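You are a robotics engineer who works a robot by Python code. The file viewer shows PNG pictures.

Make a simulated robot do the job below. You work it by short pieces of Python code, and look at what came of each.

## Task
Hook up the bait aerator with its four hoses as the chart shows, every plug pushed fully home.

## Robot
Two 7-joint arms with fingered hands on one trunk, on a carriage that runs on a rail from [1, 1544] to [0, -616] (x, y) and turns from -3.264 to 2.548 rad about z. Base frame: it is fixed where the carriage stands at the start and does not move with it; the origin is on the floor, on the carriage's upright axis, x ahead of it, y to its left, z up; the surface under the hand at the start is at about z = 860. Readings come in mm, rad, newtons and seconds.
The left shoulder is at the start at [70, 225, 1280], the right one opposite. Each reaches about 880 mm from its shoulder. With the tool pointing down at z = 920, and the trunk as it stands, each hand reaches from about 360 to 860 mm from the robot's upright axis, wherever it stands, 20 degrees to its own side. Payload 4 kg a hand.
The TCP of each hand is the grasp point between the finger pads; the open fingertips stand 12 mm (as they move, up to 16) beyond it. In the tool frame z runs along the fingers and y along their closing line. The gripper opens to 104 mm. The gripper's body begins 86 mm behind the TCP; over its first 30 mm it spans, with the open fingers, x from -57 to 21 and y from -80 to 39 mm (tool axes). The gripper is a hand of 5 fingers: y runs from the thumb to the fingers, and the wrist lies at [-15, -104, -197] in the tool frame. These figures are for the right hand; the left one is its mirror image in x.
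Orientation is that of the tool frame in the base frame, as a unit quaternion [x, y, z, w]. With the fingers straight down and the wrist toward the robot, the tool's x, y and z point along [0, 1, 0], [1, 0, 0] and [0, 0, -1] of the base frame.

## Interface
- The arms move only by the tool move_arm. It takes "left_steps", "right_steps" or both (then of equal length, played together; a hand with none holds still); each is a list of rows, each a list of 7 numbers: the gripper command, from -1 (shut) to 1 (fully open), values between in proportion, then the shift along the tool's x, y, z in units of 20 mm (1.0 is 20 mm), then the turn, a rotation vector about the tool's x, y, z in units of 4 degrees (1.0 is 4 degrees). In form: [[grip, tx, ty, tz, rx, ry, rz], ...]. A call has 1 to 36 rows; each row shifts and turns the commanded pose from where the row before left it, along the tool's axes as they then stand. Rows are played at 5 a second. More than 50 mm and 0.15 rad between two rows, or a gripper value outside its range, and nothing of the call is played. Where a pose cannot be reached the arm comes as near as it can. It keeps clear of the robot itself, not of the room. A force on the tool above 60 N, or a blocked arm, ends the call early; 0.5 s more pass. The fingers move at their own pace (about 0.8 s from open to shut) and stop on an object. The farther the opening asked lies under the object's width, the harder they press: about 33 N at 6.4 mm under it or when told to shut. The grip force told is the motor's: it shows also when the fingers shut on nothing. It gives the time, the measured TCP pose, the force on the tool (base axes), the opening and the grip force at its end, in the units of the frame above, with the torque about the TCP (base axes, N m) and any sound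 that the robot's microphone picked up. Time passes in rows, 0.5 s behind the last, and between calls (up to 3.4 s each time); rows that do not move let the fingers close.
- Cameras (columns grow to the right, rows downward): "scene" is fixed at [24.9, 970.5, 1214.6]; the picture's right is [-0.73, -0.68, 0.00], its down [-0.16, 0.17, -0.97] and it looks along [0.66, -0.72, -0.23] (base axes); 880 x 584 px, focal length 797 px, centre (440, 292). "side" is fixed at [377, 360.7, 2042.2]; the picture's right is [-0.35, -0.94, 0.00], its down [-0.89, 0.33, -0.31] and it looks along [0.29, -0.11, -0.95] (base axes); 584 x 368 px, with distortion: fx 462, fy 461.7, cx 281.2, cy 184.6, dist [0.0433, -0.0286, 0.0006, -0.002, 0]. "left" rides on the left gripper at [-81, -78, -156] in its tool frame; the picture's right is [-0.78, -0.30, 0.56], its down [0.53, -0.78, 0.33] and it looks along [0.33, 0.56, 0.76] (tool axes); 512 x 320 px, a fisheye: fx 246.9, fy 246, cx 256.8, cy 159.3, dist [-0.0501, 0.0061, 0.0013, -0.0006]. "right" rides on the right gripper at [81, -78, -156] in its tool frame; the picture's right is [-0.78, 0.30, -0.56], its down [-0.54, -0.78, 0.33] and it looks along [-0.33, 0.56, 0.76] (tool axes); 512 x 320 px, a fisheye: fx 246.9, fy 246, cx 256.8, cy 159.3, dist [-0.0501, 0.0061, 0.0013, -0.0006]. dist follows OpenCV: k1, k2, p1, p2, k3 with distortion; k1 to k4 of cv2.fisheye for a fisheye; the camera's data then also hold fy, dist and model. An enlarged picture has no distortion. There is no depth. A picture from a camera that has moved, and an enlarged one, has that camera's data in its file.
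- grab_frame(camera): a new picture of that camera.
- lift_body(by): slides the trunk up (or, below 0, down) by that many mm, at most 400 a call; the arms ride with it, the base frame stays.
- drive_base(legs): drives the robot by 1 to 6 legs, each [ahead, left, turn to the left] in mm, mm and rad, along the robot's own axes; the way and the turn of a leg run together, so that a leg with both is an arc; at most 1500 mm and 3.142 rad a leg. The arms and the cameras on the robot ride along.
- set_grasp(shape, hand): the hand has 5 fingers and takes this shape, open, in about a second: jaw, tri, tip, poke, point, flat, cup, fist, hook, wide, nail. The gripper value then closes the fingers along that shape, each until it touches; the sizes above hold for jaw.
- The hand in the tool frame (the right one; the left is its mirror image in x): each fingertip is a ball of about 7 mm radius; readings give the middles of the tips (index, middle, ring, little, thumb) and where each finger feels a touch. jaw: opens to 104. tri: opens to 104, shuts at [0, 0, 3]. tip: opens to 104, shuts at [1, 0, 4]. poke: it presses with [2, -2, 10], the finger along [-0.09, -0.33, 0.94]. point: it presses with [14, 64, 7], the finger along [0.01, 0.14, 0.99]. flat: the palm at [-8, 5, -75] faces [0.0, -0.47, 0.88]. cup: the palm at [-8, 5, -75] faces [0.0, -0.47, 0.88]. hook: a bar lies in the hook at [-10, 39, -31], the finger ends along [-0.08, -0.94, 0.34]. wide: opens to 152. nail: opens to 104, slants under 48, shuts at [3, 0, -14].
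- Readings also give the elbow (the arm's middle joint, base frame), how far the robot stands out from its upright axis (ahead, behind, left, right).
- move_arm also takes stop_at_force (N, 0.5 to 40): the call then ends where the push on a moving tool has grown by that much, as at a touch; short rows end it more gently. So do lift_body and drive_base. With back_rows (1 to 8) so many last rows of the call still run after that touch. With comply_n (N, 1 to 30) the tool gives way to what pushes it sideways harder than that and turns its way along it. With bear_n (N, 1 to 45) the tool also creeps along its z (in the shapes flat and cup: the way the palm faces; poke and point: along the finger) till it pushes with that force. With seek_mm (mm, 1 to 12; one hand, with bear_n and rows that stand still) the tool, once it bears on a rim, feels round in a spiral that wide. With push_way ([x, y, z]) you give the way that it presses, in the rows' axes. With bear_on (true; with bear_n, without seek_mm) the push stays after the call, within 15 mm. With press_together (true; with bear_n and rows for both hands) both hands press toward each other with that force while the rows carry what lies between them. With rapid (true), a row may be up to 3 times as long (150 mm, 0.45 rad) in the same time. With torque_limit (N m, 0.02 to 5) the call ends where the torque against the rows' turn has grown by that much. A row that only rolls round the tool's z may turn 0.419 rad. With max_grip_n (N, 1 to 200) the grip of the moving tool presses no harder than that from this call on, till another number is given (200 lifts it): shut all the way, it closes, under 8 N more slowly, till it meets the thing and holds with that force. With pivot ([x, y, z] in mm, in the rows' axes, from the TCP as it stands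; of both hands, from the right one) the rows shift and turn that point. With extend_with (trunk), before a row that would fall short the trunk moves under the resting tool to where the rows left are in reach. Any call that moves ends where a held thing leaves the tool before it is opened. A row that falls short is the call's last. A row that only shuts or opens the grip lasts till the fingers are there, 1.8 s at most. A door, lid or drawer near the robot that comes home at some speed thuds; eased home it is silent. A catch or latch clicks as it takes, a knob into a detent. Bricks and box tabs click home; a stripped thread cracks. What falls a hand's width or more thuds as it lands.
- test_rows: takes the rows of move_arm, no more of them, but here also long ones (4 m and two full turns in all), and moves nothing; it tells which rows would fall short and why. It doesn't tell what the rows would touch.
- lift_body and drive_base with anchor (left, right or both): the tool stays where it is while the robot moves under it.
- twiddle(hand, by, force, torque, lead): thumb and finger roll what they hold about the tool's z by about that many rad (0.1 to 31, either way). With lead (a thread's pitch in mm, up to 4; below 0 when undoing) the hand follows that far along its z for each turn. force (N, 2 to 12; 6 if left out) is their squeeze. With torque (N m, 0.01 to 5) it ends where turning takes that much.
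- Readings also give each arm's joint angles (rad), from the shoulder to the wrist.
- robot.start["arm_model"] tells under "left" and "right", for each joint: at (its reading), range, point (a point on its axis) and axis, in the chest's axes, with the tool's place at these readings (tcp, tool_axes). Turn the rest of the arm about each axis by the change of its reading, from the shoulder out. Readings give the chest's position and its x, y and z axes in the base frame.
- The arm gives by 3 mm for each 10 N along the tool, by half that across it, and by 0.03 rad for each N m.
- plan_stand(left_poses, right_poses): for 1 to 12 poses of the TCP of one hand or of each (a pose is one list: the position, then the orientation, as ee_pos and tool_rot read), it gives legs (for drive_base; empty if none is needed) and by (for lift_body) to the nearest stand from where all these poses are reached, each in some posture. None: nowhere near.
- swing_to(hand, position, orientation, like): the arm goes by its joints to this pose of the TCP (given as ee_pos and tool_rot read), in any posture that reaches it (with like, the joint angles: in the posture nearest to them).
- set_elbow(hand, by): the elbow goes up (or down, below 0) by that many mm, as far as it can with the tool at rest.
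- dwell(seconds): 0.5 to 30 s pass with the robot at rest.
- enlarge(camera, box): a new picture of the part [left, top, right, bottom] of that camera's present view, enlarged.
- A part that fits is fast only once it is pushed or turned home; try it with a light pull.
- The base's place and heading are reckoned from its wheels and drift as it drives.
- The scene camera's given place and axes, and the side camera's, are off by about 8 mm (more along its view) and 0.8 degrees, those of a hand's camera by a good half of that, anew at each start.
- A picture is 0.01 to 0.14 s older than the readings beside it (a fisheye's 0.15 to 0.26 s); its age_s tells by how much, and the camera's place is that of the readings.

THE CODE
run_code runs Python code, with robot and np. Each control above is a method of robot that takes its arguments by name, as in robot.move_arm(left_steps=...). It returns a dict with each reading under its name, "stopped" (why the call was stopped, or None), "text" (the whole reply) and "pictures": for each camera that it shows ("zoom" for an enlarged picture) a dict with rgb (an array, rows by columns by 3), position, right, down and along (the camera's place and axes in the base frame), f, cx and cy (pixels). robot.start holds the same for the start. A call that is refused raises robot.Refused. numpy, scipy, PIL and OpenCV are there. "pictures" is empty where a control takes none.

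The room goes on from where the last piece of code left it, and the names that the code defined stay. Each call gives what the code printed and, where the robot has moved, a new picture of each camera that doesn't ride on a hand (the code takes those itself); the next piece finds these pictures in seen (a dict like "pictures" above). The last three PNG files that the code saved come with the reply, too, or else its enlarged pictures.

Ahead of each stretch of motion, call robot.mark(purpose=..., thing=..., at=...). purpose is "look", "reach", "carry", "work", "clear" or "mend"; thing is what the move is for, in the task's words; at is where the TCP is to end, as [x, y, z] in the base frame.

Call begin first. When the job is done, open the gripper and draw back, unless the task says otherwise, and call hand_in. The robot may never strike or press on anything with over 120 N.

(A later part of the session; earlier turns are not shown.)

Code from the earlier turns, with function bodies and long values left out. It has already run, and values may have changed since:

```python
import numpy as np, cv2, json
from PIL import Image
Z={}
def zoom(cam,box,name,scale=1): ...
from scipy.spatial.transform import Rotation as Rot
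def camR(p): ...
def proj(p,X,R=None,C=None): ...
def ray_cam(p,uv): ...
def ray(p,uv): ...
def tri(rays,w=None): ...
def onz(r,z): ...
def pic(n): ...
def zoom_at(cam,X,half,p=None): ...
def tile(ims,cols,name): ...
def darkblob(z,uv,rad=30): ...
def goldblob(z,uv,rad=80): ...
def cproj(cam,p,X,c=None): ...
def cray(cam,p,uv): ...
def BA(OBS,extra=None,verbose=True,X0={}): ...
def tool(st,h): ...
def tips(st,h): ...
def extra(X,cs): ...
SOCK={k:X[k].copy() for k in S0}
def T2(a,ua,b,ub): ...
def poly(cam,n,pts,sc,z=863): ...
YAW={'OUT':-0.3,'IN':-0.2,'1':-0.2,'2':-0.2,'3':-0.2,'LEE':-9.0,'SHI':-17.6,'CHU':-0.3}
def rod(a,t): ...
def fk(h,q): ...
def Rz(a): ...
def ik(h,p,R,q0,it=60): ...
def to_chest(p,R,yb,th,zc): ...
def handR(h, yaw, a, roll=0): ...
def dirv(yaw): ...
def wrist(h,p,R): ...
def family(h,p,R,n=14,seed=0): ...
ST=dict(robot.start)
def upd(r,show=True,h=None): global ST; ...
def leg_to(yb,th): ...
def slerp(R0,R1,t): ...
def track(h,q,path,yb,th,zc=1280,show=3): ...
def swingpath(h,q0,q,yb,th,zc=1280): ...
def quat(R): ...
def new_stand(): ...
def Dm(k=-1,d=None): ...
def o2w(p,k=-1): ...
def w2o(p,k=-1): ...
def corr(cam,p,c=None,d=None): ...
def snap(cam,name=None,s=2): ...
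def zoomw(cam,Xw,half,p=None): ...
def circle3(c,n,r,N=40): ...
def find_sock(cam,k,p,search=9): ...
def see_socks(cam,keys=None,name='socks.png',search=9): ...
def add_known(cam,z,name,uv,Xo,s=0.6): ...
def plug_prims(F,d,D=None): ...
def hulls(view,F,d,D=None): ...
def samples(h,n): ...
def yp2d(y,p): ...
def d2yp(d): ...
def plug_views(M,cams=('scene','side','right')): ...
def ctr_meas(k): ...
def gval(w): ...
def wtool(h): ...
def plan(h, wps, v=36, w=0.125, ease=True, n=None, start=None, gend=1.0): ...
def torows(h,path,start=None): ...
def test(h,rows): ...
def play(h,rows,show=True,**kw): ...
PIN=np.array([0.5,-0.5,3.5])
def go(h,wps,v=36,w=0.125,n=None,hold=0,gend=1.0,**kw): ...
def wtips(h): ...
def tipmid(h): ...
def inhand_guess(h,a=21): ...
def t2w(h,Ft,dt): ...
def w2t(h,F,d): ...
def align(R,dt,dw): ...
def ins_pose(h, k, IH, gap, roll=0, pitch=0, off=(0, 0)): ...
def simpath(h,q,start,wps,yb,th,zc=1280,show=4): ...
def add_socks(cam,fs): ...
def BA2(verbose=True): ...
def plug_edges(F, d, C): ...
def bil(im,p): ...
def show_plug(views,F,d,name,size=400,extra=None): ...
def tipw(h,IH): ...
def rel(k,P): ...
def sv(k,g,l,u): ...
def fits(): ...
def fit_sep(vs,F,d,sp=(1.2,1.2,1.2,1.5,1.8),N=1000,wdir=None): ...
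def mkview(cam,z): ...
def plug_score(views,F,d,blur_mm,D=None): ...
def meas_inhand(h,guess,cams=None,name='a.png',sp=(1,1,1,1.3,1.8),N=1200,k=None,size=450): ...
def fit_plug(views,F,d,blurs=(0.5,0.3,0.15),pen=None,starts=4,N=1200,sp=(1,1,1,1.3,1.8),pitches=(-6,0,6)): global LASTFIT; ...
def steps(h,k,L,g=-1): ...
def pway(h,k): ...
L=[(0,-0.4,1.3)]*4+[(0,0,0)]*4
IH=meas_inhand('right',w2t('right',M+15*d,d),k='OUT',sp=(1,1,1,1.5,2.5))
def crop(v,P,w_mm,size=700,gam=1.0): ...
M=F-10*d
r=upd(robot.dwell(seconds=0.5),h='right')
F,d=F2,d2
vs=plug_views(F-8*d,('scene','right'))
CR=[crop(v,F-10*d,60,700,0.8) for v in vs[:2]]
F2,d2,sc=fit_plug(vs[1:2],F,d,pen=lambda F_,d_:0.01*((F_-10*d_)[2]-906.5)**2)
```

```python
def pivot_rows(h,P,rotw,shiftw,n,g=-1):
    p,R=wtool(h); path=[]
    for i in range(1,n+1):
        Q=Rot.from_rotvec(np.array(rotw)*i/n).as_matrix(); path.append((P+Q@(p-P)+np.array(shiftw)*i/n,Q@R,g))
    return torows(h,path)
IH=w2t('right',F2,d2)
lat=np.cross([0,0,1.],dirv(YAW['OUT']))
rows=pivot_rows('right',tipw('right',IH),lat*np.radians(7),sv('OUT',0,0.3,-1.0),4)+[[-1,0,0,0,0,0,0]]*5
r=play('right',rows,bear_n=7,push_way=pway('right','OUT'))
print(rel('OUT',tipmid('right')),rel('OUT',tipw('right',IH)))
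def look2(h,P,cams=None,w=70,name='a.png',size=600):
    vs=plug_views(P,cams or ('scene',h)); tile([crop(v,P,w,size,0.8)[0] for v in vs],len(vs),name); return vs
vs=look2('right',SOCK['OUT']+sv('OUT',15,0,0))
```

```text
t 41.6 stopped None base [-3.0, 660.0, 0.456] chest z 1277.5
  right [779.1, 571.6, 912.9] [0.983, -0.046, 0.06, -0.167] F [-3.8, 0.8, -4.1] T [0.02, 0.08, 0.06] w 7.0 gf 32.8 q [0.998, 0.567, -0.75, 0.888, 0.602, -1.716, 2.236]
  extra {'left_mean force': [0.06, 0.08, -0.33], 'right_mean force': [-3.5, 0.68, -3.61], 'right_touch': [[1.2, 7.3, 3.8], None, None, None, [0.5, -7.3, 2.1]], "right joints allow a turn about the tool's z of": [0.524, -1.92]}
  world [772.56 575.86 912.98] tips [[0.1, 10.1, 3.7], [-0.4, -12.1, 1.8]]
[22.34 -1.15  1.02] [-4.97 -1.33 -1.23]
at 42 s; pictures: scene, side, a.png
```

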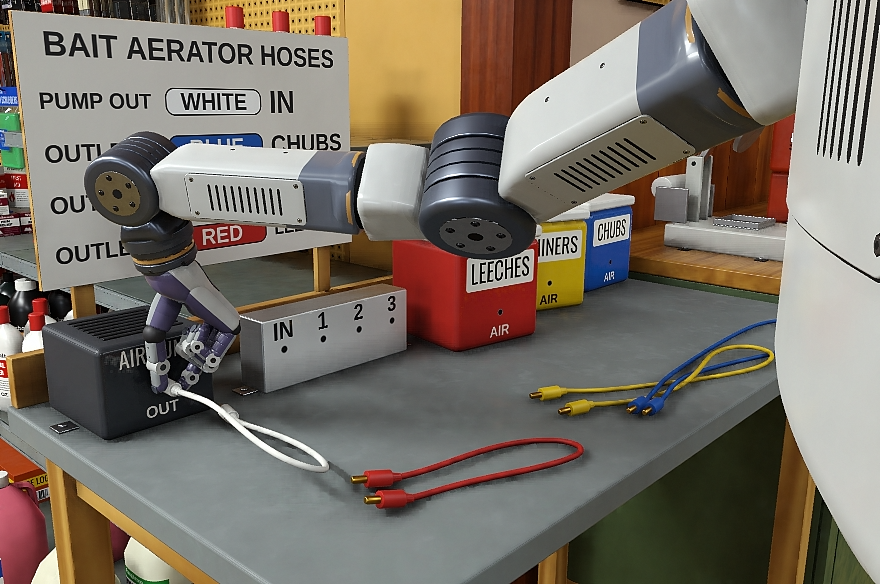

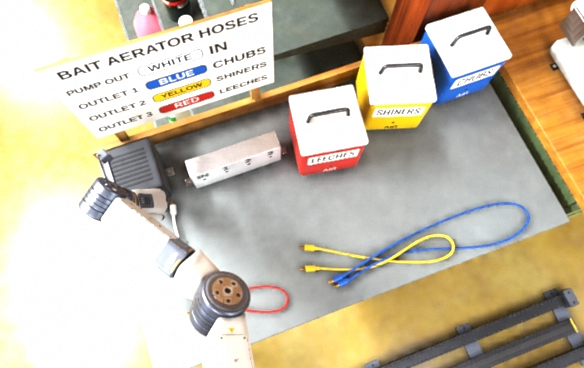

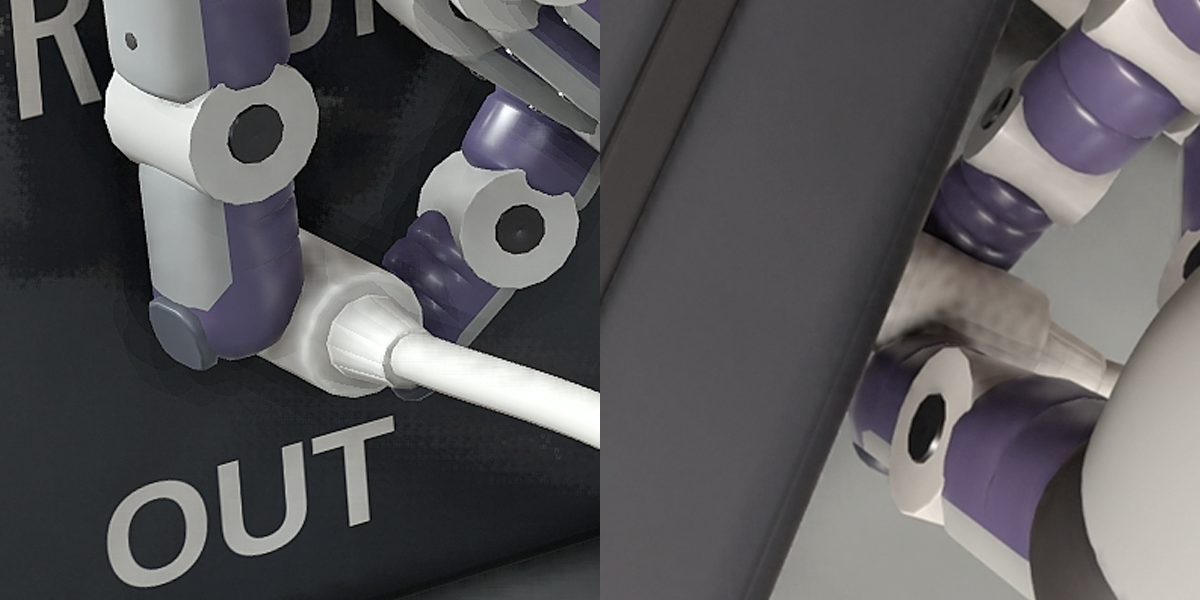

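```python
L=[(1.3,0.15,-0.6)]*3+[(1.3,0,0)]*8
r=play('right',steps('right','OUT',L),stop_at_force=16)
print(rel('OUT',tipmid('right')),rel('OUT',tipw('right',IH)))
vs=look2('right',SOCK['OUT']+sv('OUT',15,0,0))
```

```text
t 44.3 stopped None base [-3.0, 660.0, 0.456] chest z 1279.5
  right [787.9, 572.4, 912.6] [0.983, -0.047, 0.057, -0.166] F [-15.8, 0.4, -0.7] T [-0.03, 0.09, -0.01] w 8.5 gf 33.0 q [1.04, 0.529, -0.757, 0.778, 0.588, -1.679, 2.192]
  extra {'right_touch': [[1.2, 7.0, 4.0], None, None, None, [-0.9, -7.2, 2.3]], "right joints allow a turn about the tool's z of": [0.349, -1.92], 'heard': 'snap'}
  world [781.36 576.64 912.68] tips [[0.9, 11.3, 3.7], [-1.2, -12.9, 0.6]]
[13.64 -0.71  1.21] [-13.74  -0.54  -1.71]
at 44 s; pictures: scene, side, a.png
```

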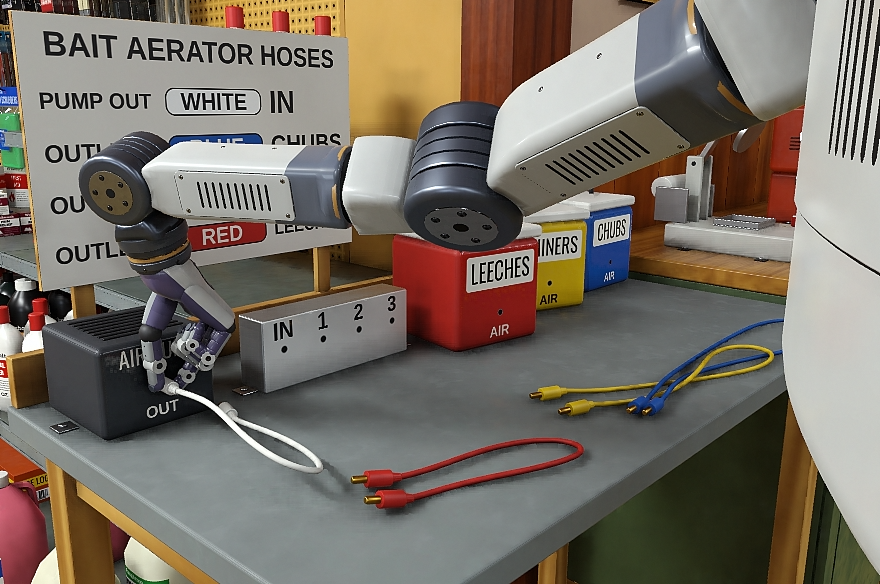

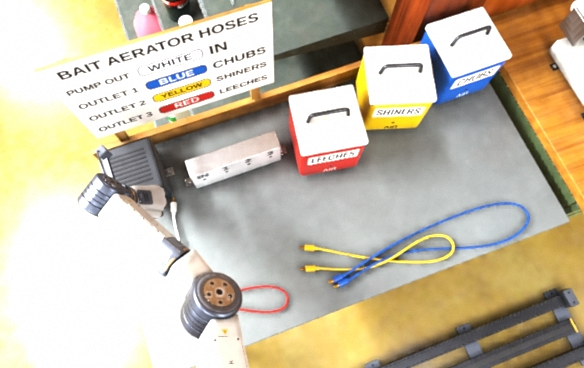

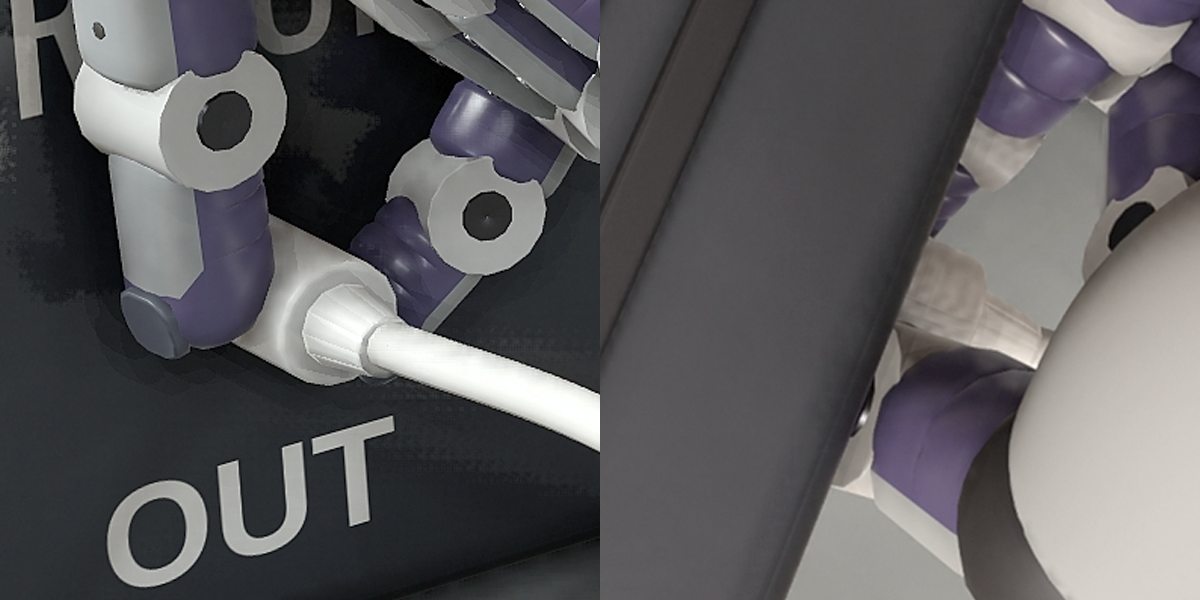

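```python
def show_home(k,cams=('scene','side'),name='a.png',size=450):
    vs=plug_views(SOCK[k]+sv(k,10,0,0),cams); return show_plug(vs,SOCK[k],dirv(YAW[k]),name,size)
show_home('OUT',('scene','right'),'b.png')
r=play('right',steps('right','OUT',[(-1.6,0,0)]*4+[(0,0,0)]*2))
print(rel('OUT',tipmid('right')))
show_home('OUT',('scene','right'));
```

```text
t 45.7 stopped None base [-3.0, 660.0, 0.456] chest z 1278.6
  right [785.3, 573.4, 913.0] [0.983, -0.046, 0.061, -0.167] F [-3.5, -0.9, -1.2] T [-0.02, 0.04, 0.12] w 8.6 gf 33.0 q [1.019, 0.546, -0.75, 0.833, 0.588, -1.693, 2.213]
  extra {'left_mean force': [-0.03, 0.1, 0.09], 'right_mean force': [-3.96, -0.78, -0.62], 'right_touch': [[0.8, 7.1, 2.7], None, None, None, [0.6, -8.2, 1.2]], "right joints allow a turn about the tool's z of": [0.349, -1.92]}
  world [778.76 577.65 913.08] tips [[1.4, 10.1, 3.4], [0.6, -11.7, 2.6]]
[14.98  0.43  0.94]
at 46 s; pictures: scene, side, b.png, a.png
```

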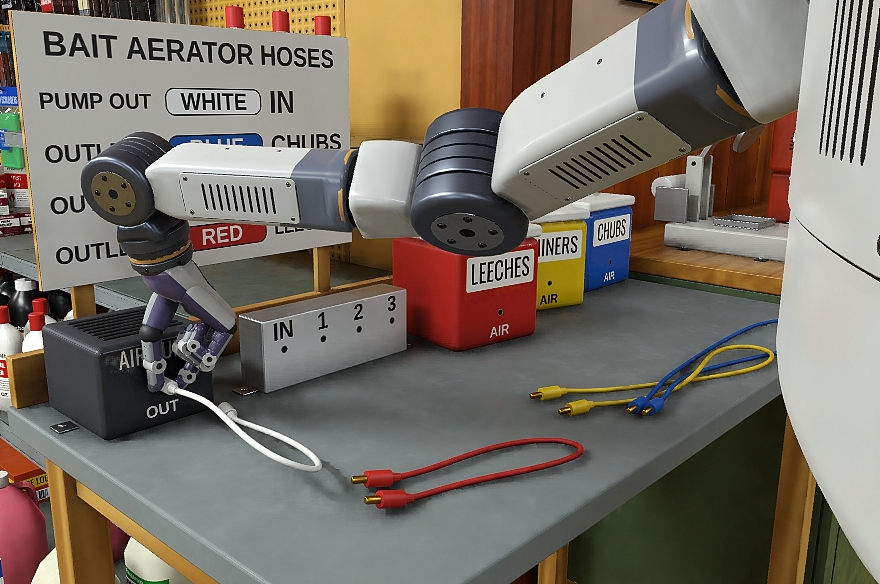

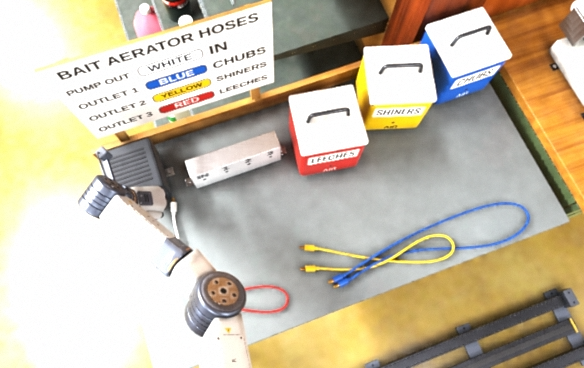

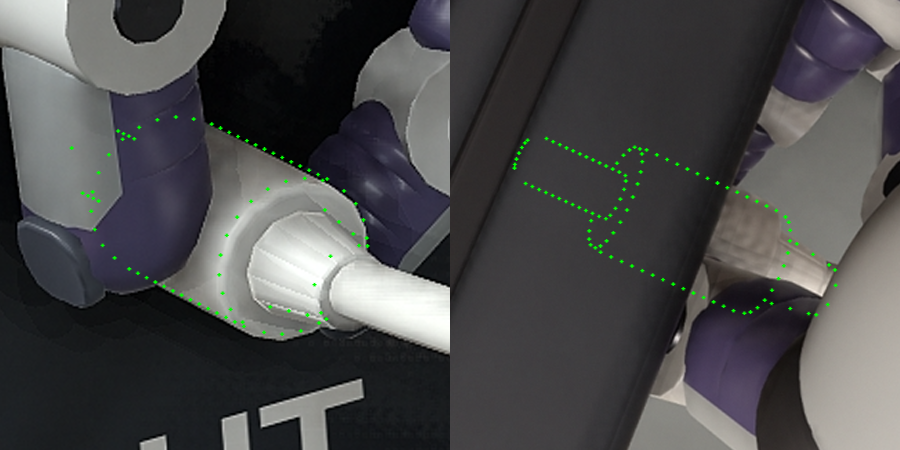

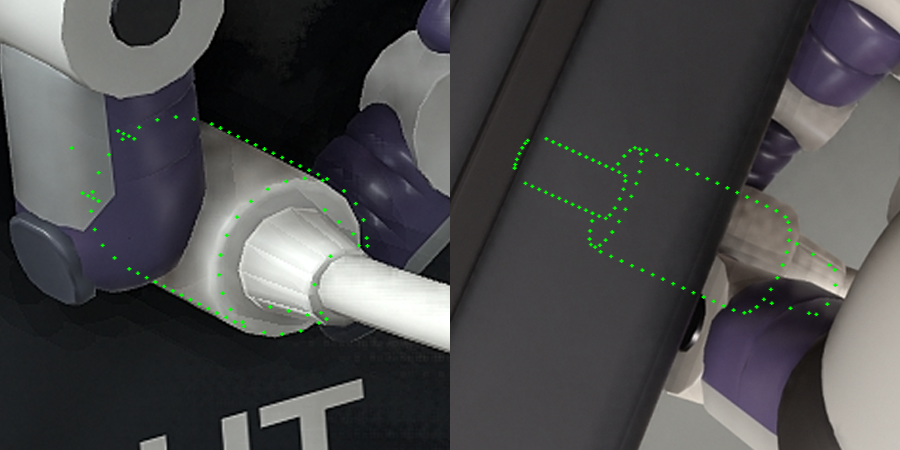

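```python
r=play('right',steps('right','OUT',[(-1.3,0,0)]*3+[(0,0,0)]*2))
print(rel('OUT',tipmid('right')))
show_home('OUT',('scene','right'));
zoom('scene',[140,350,360,500],'s_w');
```

```text
t 46.8 stopped None base [-3.0, 660.0, 0.456] chest z 1279.4
  right [784.8, 573.7, 911.8] [0.983, -0.044, 0.063, -0.167] F [2.9, 0.8, -0.1] T [-0.02, -0.01, 0.1] w 8.7 gf 33.2 q [1.011, 0.553, -0.747, 0.857, 0.59, -1.7, 2.222]
  extra {'left_mean force': [0.05, -0.03, 0.35], 'right_mean force': [1.84, -0.72, -0.88], 'right_touch': [[0.2, 6.5, 2.2], None, None, None, [1.6, -8.5, 1.5]], "right joints allow a turn about the tool's z of": [0.349, -1.92]}
  world [778.26 577.95 911.88] tips [[1.4, 10.1, 3.4], [2.6, -12.7, 1.3]]
[14.54  0.89  0.63]
s_w (584, 880, 3) {'position': array([  24.9,  970.5, 1214.6]), 'right': array([-0.73, -0.68,  0.  ]), 'down': array([-0.16,  0.17, -0.97]), 'along': array([ 0.66, -0.72, -0.23]), 'f': 3103.2, 'cx': 1179.7, 'cy': -225.8, 'age_s': 0.069}
at 47 s; pictures: scene, side, a.png, s_w.png
```

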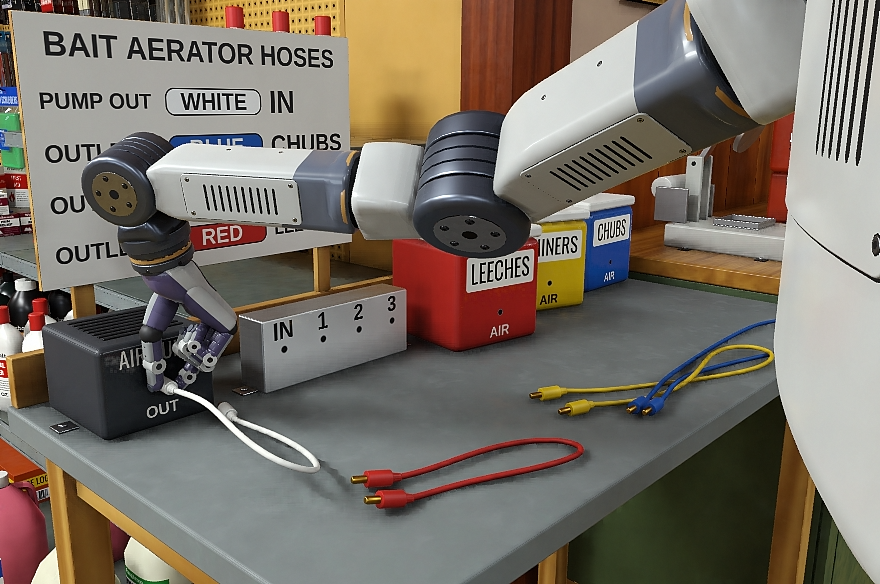

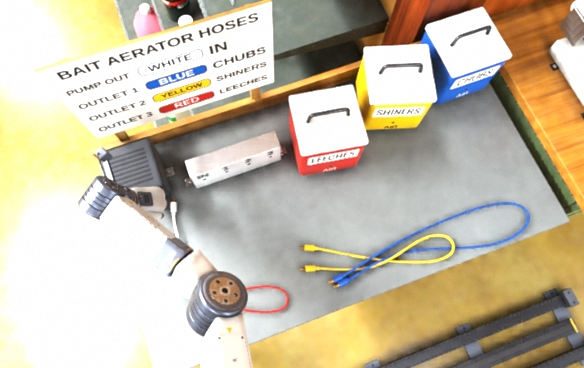

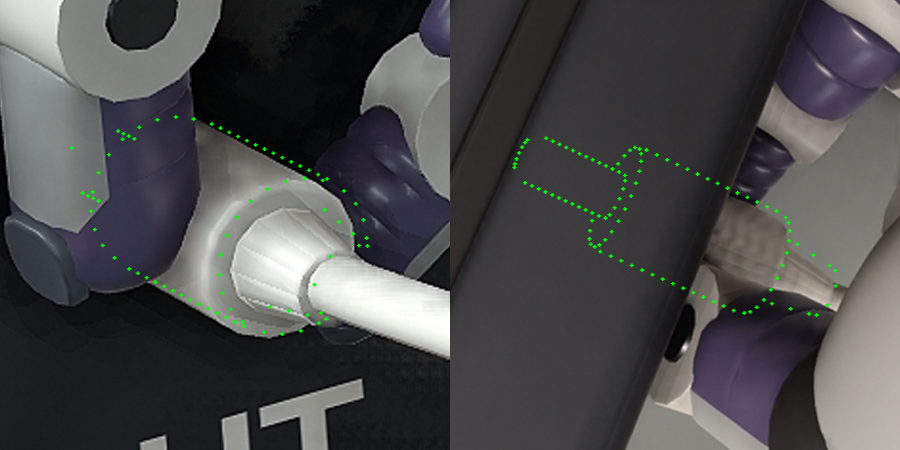

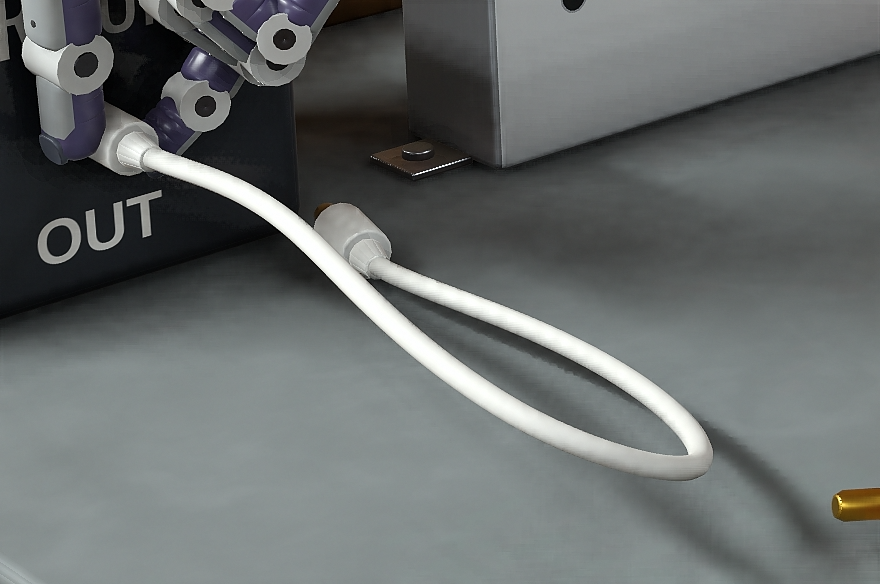

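```python
zz=Z['s_w']; M=onz(cray('scene',zz,(352,232)),869); J=onz(cray('scene',zz,(378,268)),870); print(M,J)
d=(M-J); d[2]=0; d/=np.linalg.norm(d); F=M+12*d
vs=plug_views(M,('scene','side','right'))
F2,d2,sc=fit_plug(vs[:2],F,d,sp=(3,2,1.5,3,2.5),N=2400,blurs=(0.8,0.4,0.2)); fits(); print(F2,d2yp(d2)); show_plug(vs,F2,d2,'a.png',450);
```

```text
[767.97 517.76 869.  ] [738.13 528.6  870.  ]
    [(-0.56, [767.5, 518.9, 867.5], [-14.9, -1.0]), (-0.56, [767.5, 518.8, 867.5], [-14.7, -0.4]), (-0.56, [767.5, 518.8, 867.5], [-14.6, -0.4]), (-0.551, [767.3, 518.9, 867.5], [-14.2, 0.5])]
[777.18 516.35 867.34] [-14.85  -1.01]
at 47 s; pictures: a.png
```

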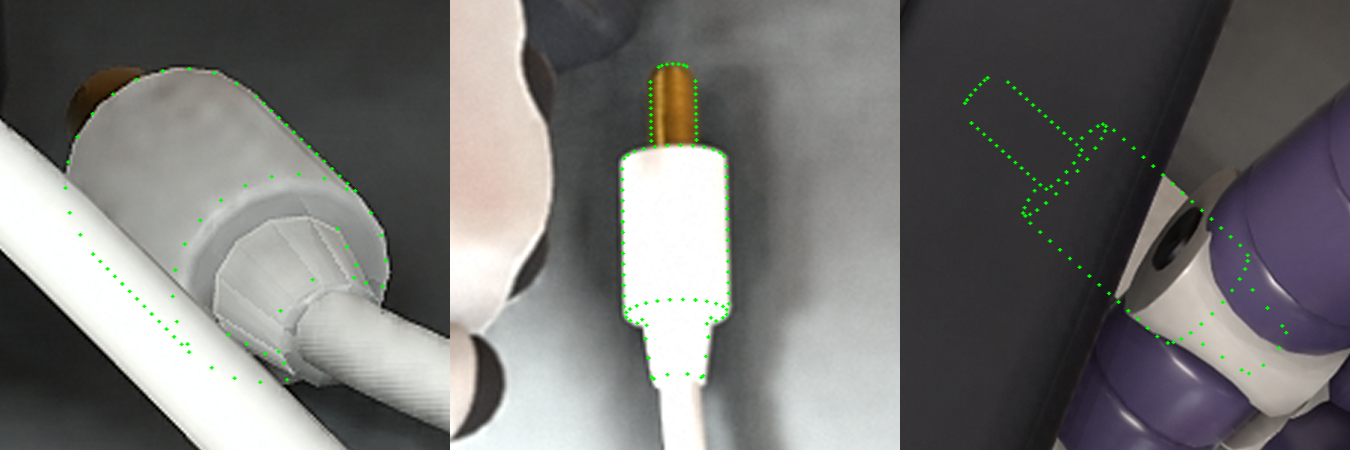

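```python
W1=(F2,d2)
za=zoom('scene',[100,230,300,420],'h1',1.3); pr=snap('right','r')
zb=zoom('side',[110,170,230,310],'h2',2.0)
```

```text
h1 (584, 880, 3) {'position': array([  24.9,  970.5, 1214.6]), 'right': array([-0.73, -0.68,  0.  ]), 'down': array([-0.16,  0.17, -0.97]), 'along': array([ 0.66, -0.72, -0.23]), 'f': 2449.9, 'cx': 1177.7, 'cy': 190.6, 'age_s': 0.069}
h2 (372, 584, 3) {'position': array([ 377. ,  360.7, 2042.2]), 'right': array([-0.35, -0.94,  0.  ]), 'down': array([-0.89,  0.33, -0.31]), 'along': array([ 0.29, -0.11, -0.95]), 'f': 1232.8, 'cx': 586.5, 'cy': 38.8, 'age_s': 0.042}
at 47 s; pictures: h1.png, r.png, h2.png
```

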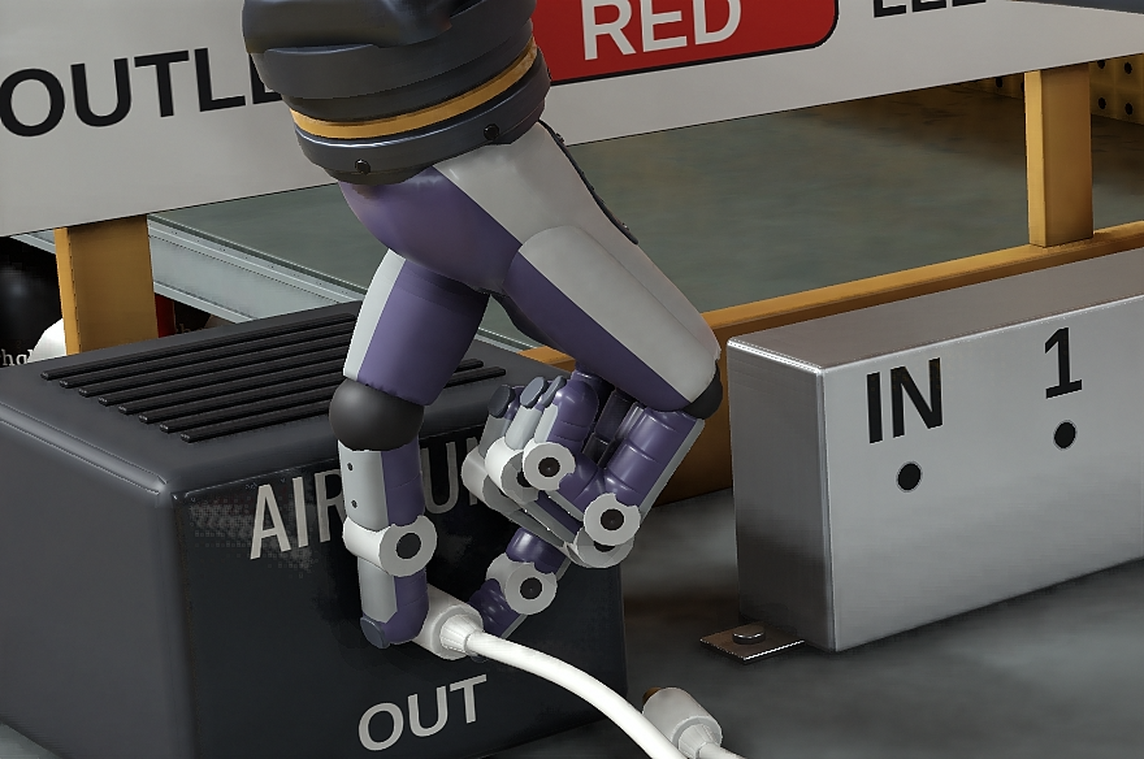

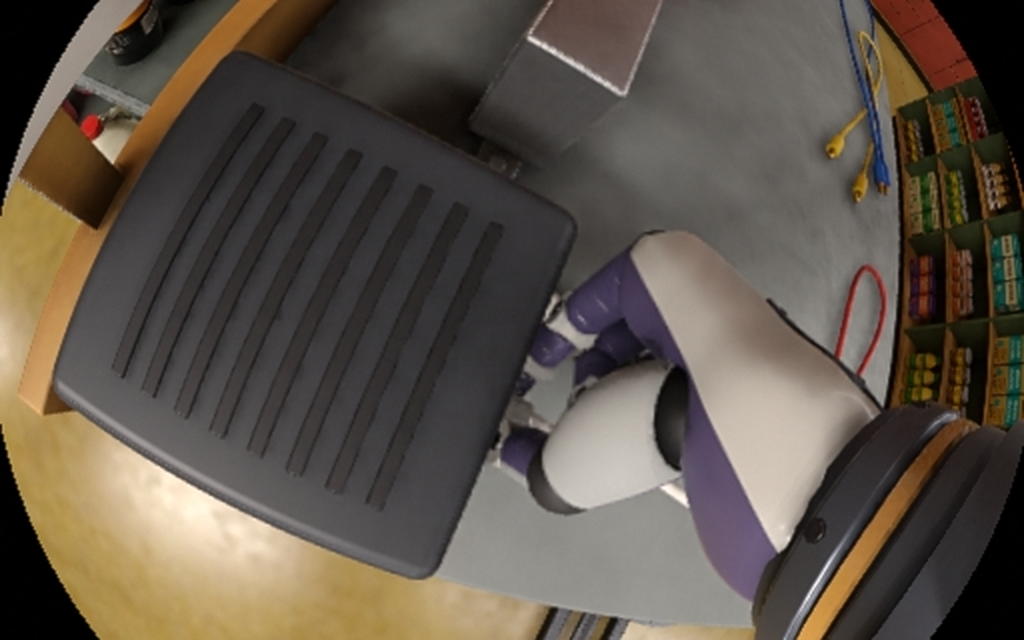

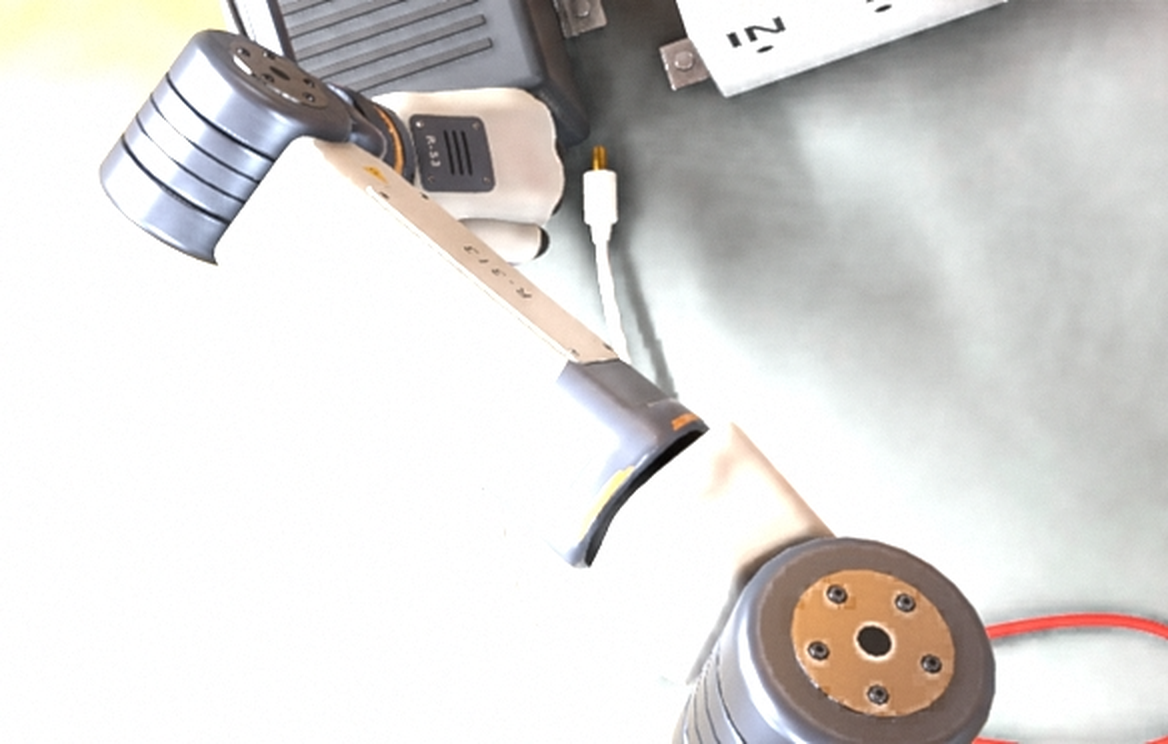

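```python
p,R=wtool('right'); tf=lambda P:R.T@(P-p)
P,e=tri([cray('scene',za,np.array((376,409))/1.3),cray('right',pr,(565/2,476/2))]); print('thumb MCP',tf(P),e)
def onx(uv,x):
    o,dd=cray('scene',za,np.array(uv)/1.3); o=tf(o); dd=R.T@dd; return o+dd*(x-o[0])/dd[0]
for n,uv,x in [('thumbIP',(407,546),-7),('idxDIP',(531,588),-6),('litPIP',(611,519),-48),('litDIP',(548,466),-45),('ringPIP',(603,538),-31),('litMCP',(697,395),-45),('thumb base',(440,260),0),('wrist',(410,110),-12)]: print(n,onx(uv,x))
def hand_spheres(h,w=10):
    o=(w-9)/2; sx=1 if h=='right' else -1
    S=[(1,11+o,3.5,7),(1,19+o*.75,-16,10),(3,29+o*.5,-38,10.5),(9,26,-84,14),(0,-13-o,2.5,7.5),(1,-24-o*.8,-18,11),(3,-37-o*.5,-49,12),(4,-33-o*.3,-72,16),(3,-28,-95,18),
       (-9,-3,-58,7),(-9,3,-38,10),(-10,29,-40,10.5),(-25,-4,-65,7),(-25,2,-44,10),(-27,28,-42,10.5),(-38,-5,-71,7),(-39,3,-50,10),(-43,22,-46,10.5),(-45,25,-82,13),(-12,24,-87,14),(-28,24,-85,14),
       (3,0,-105,21),(-38,0,-103,20),(-15,-45,-125,40),(-15,-75,-160,45),(-15,-104,-197,55),(81,-78,-156,27),(50,-75,-155,14)]
    S=np.array(S,float); S[:,0]*=sx; return S
def box_d(P,c,half,yaw=0):
    q=np.abs((P-c)@Rz(np.radians(yaw)))-half; return np.linalg.norm(np.maximum(q,0),axis=-1)+np.minimum(q.max(-1),0)
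def boxes():
    B={'table':(np.array([680,140,830.]),np.array([296,580,30.]),0),'pump':(np.array([SOCK['OUT'][0]+70,SOCK['OUT'][1],910]),np.array([70,60,50.]),0),'manifold':(np.array([796.3+30,328,905]),np.array([30,120,45.]),0)}
    for k in('LEE','SHI','CHU'):
        c=SOCK[k]+dirv(YAW[k])*80; B[k]=(np.array([c[0],c[1],935]),np.array([80,80,75.]),YAW[k]); B[k+'lid']=(np.array([c[0],c[1],1018]),np.array([83,83,10.]),YAW[k]); B[k+'handle']=(np.array([c[0],c[1],1047]),np.array([6,56,20.]),YAW[k])
    return B
def clear(h,p,R,w=10,pts=None,top=4,skip=()):
    S=hand_spheres(h,w); P=p+S[:,:3]@R.T; out=[]
    for k,b in boxes().items():
        if k in skip: continue
        dd=box_d(P,*b)-S[:,3]; out.append((round(float(dd.min()),1),k,int(dd.argmin())))
    for k,(Q,r) in (pts or {}).items():
        dd=np.linalg.norm(P[:,None]-Q[None],axis=2)-S[:,3:4]-r; out.append((round(float(dd.min()),1),k,int(dd.min(1).argmin())))
    return sorted(out)[:top]
im=za['rgb'].copy()
for s in hand_spheres('right',9):
    P=p+R@s[:3]; u,v=cproj('scene',za,P)[0]; cv2.circle(im,(int(u),int(v)),int(s[3]*za['f']/np.linalg.norm(P-za['position'])*1.05),(0,255,0),1)
Image.fromarray(im).save('a.png')
def plugpts(k,hose=60):
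    n=dirv(YAW[k]); return {k+'plug':(SOCK[k]-np.arange(4,30,3)[:,None]*n,7.5),k+'hose':(SOCK[k]-np.arange(30,30+hose,3)[:,None]*n-np.array([0,0,1.])*(np.arange(0,hose,3)**2/500)[:,None],3)}
F,d=W1; Gp=F-14.5*d; Gp[2]=869.3
for yaw,a,roll in[(-15,30,0),(-10,30,0),(-5,28,6),(-10,28,8),(0,28,0),(-5,22,5)]:
    Rg=handR('right',yaw,a,roll); print(yaw,a,roll,clear('right',Gp-Rg@PIN,Rg,26,plugpts('OUT')))
```

```text
thumb MCP [  4.71 -35.19 -50.98] [np.float64(0.018788483149190974), np.float64(0.018788483149136066)]
thumbIP [ -7.   -21.73 -19.77]
idxDIP [ -6.    16.2  -12.11]
litPIP [-48.     7.14 -46.2 ]
litDIP [-45.   -12.52 -56.63]
ringPIP [-31.    16.91 -35.83]
litMCP [-45.    21.35 -80.74]
thumb base [  0.   -33.47 -93.02]
wrist [ -12.    -58.92 -130.74]
-15 30 0 [(-0.1, 'OUThose', 6), (2.4, 'table', 4), (2.8, 'OUTplug', 6), (20.0, 'pump', 4)]
-10 30 0 [(1.2, 'OUThose', 6), (2.4, 'table', 4), (6.5, 'OUTplug', 6), (21.8, 'pump', 4)]
-5 28 6 [(0.4, 'table', 0), (9.7, 'OUThose', 6), (14.1, 'OUTplug', 6), (23.6, 'pump', 4)]
-10 28 8 [(-0.3, 'table', 0), (10.4, 'OUThose', 6), (12.7, 'OUTplug', 6), (21.8, 'pump', 4)]
0 28 0 [(2.4, 'table', 4), (5.0, 'OUThose', 6), (13.3, 'OUTplug', 6), (25.4, 'pump', 4)]
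-5 22 5 [(0.7, 'table', 0), (10.0, 'OUThose', 6), (11.1, 'OUTplug', 6), (23.5, 'pump', 4)]
at 47 s; pictures: a.png
```

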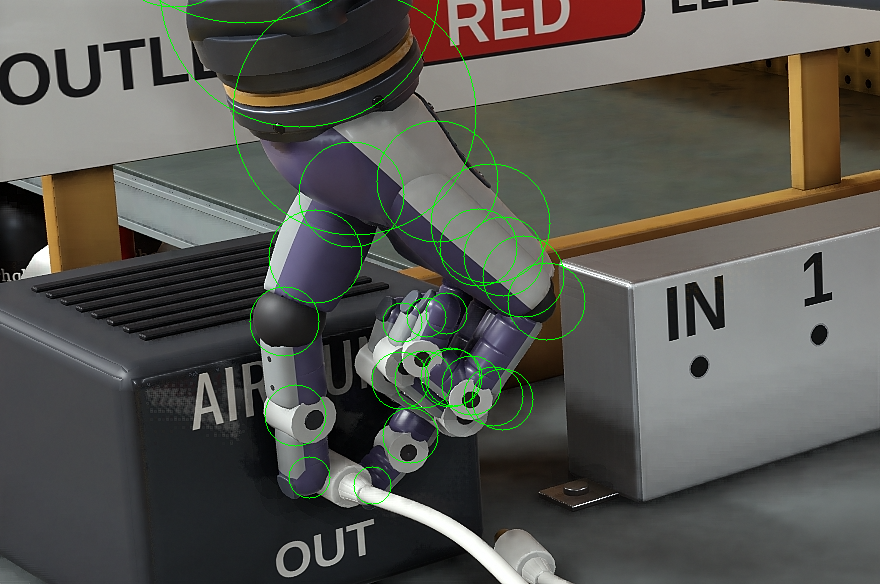

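```python
def check(h,path,pts=None,skip=()):
    w=[(g+1)*52 for a,b,g in path]; c=[clear(h,a,b,max(ww,9),pts,1,skip)[0] for (a,b,g),ww in zip(path,w)]; i=int(np.argmin([x[0] for x in c])); print('min clearance',c[i],'row',i,'of',len(path))
Rg=handR('right',-6,30,3); Gp=F-14.5*d; Gp[2]=868.8; tcp=Gp-Rg@PIN
p,R=wtool('right'); g=gval(27)
wps=[(p+[-4,-4,26],slerp(R,Rg,0.12),g),(np.array([762,540,938.]),slerp(R,Rg,0.7),g),(tcp+[0,0,18],Rg,g)]
path=plan('right',wps,v=18,w=0.09); path=[(a,b,g) for a,b,_ in path]; check('right',path,plugpts('OUT'))
rows=[[g,0,0,0,0,0,0]]*2+torows('right',path)+[[g,0,0,0,0,0,0]]
print(test('right',rows))
robot.mark(purpose='clear',thing='white hose plug in PUMP OUT',at=[780,570,938])
play('right',rows[:2],show=False)
robot.mark(purpose='reach',thing='other white hose plug',at=[float(v) for v in w2o(tcp)])
r=play('right',rows[2:])
vs=plug_views(F-10*d,('scene','side','right'))
F2,d2,sc=fit_plug(vs[2:],F,d,pen=lambda F_,d_:0.05*((F_-10*d_)[2]-867.5)**2); fits(); tp=wtips('right'); print(F2,d2yp(d2)); show_plug(vs,F2,d2,'a.png',450,extra=[(tp[0],7),(tp[4],7)])
show_home('OUT',('scene','right'),'b.png');
```

```text
min clearance (5.6, 'OUTplug', 0) row 0 of 9
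every row is in reach
right fingertips at the last pose, as now bent (base frame): [[769.0, 505.0, 886.0], [730.0, 518.0, 937.0], [713.0, 522.0, 935.0], [700.0, 524.0, 933.0], [771.0, 528.0, 890.0]]
t 50.5 stopped None base [-3.0, 660.0, 0.456] chest z 1279.0
  right [765.7, 513.4, 889.2] [0.964, -0.058, 0.259, -0.014] F [-0.5, 0.2, -0.4] T [0.01, 0.0, -0.04] w 27.6 gf 0.0 q [0.794, 0.679, -0.881, 1.215, 0.258, -1.71, 2.653]
  extra {"right joints allow a turn about the tool's z of": [1.745, -6.283]}
  world [759.02 517.7  889.28] tips [[0.1, 20.7, 3.8], [1.8, -20.8, 3.9]]
    [(-0.563, [766.3, 518.9, 867.4], [-15.5, -1.1]), (-0.563, [766.3, 518.9, 867.5], [-15.5, -1.1]), (-0.56, [766.3, 518.9, 867.4], [-15.6, -0.9]), (-0.524, [766.7, 518.8, 867.5], [-14.5, 2.6])]
[775.93 516.2  867.22] [-15.52  -1.08]
at 50 s; pictures: scene, side, a.png, b.png
```

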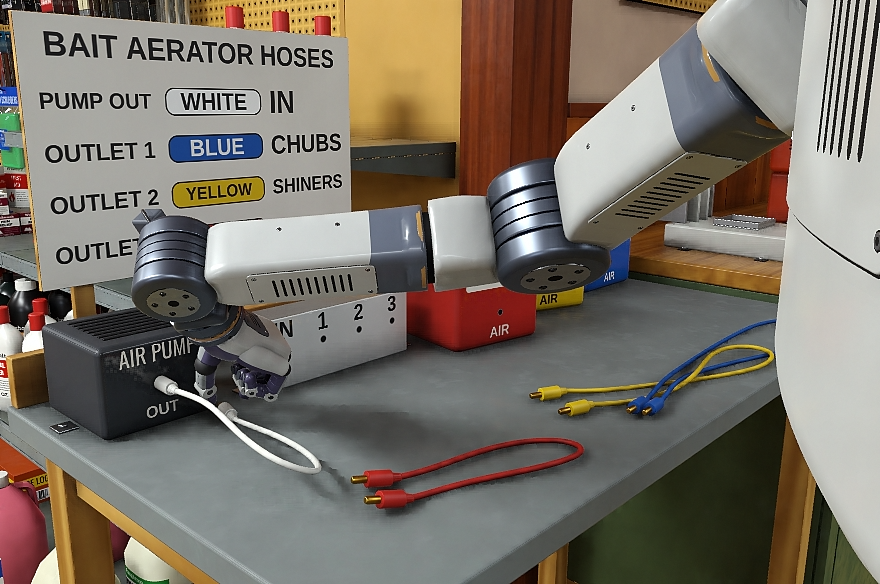

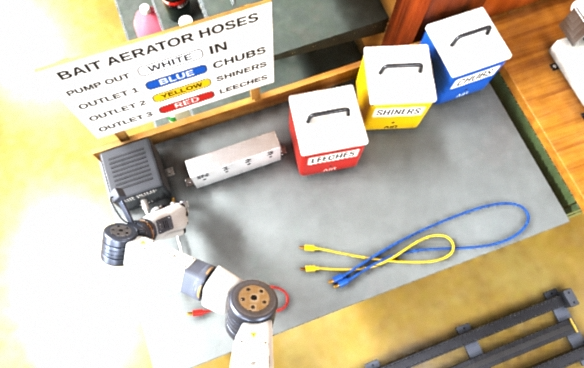

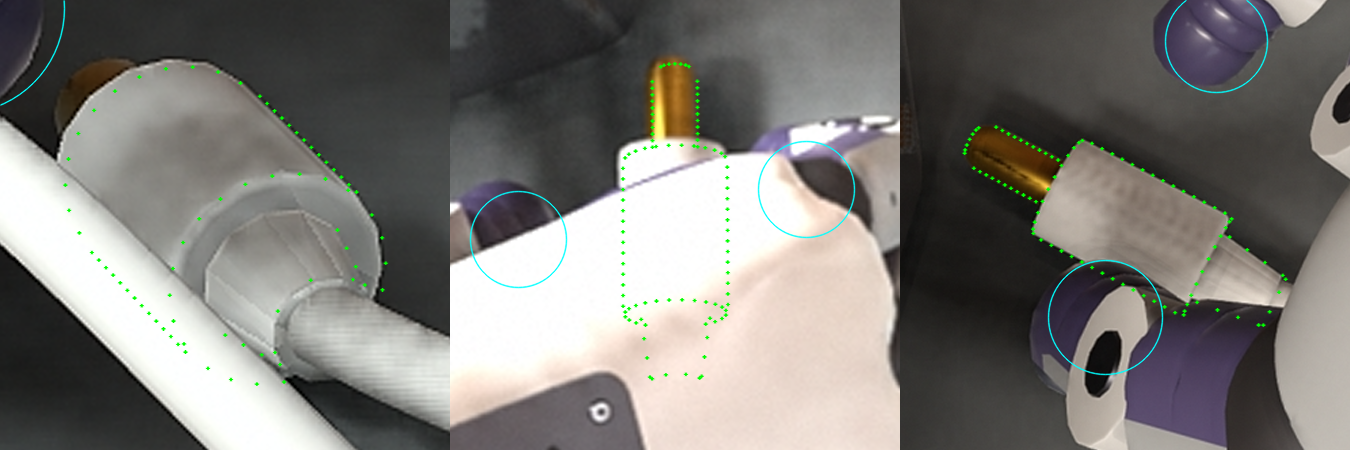

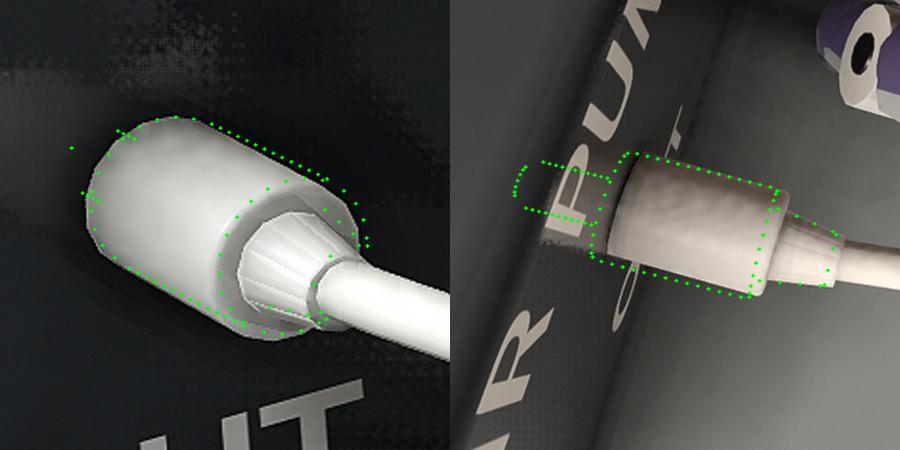

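```python
def descend(h,Gp,R=None,v=7):
    p,R0=wtool(h); R=R0 if R is None else R; tm=np.array(ST[h+'_fingertips'])[[0,4]].mean(0)
    r=go(h,[(Gp-R@tm,R,None)],v=v,stop_at_force=4); print('tips mid',tipmid(h),'aim',Gp); return r
Gp=F2-14.5*d2; Gp[2]=868.6
r=descend('right',Gp)
if not r['stopped']:
    r=play('right',[[-1,0,0,0,0,0,0]]*2)
    IH=meas_inhand('right',inhand_guess('right',30),cams=('right',),sp=(1,1,0.5,1.5,1.5))
```

```text
t 51.8 stopped None base [-3.0, 660.0, 0.456] chest z 1280.0
  right [767.6, 517.2, 874.2] [0.964, -0.058, 0.259, -0.013] F [0.3, -0.4, 3.0] T [-0.08, 0.02, -0.02] w 27.6 gf 0.0 q [0.785, 0.651, -0.887, 1.166, 0.241, -1.677, 2.663]
  extra {'right_touch': [[-4.8, 22.1, 11.5], None, None, None, None], "right joints allow a turn about the tool's z of": [1.571, -6.283]}
  world [760.93 521.49 874.28] tips [[0.1, 20.7, 3.8], [1.8, -20.8, 3.9]]
tips mid [763.68 521.4  871.43] aim [761.97 520.08 868.6 ]
t 53.5 stopped None base [-3.0, 660.0, 0.456] chest z 1279.4
  right [767.6, 516.6, 872.4] [0.964, -0.058, 0.259, -0.014] F [0.1, 0.5, 1.8] T [-0.04, 0.01, -0.03] w 8.6 gf 33.2 q [0.785, 0.651, -0.887, 1.166, 0.241, -1.676, 2.663]
  extra {'left_mean force': [0.13, -0.09, 0.07], 'right_mean force': [-0.13, -0.46, 2.6], 'right_touch': [[0.0, 8.4, 5.0], None, None, None, [-0.1, -5.4, 3.1]], "right joints allow a turn about the tool's z of": [1.571, -6.283]}
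  world [760.92 520.89 872.48] tips [[0.7, 11.9, 4.2], [0.9, -9.5, 2.5]]
world F [775.51 520.13 870.5 ] yaw/pitch [-10.26   0.45] score 0.47 | tool F [11.63 -0.69  9.02] a 29.2 side 4.1
    [(-0.47, [765.7, 521.9, 870.4], [-10.3, 0.4]), (-0.469, [765.5, 522.1, 871.1], [-10.8, -0.9]), (-0.468, [765.8, 521.1, 868.7], [-10.0, 1.5]), (-0.446, [766.2, 521.9, 871.0], [-7.5, 8.2])]
at 54 s; pictures: scene, side, a.png
```

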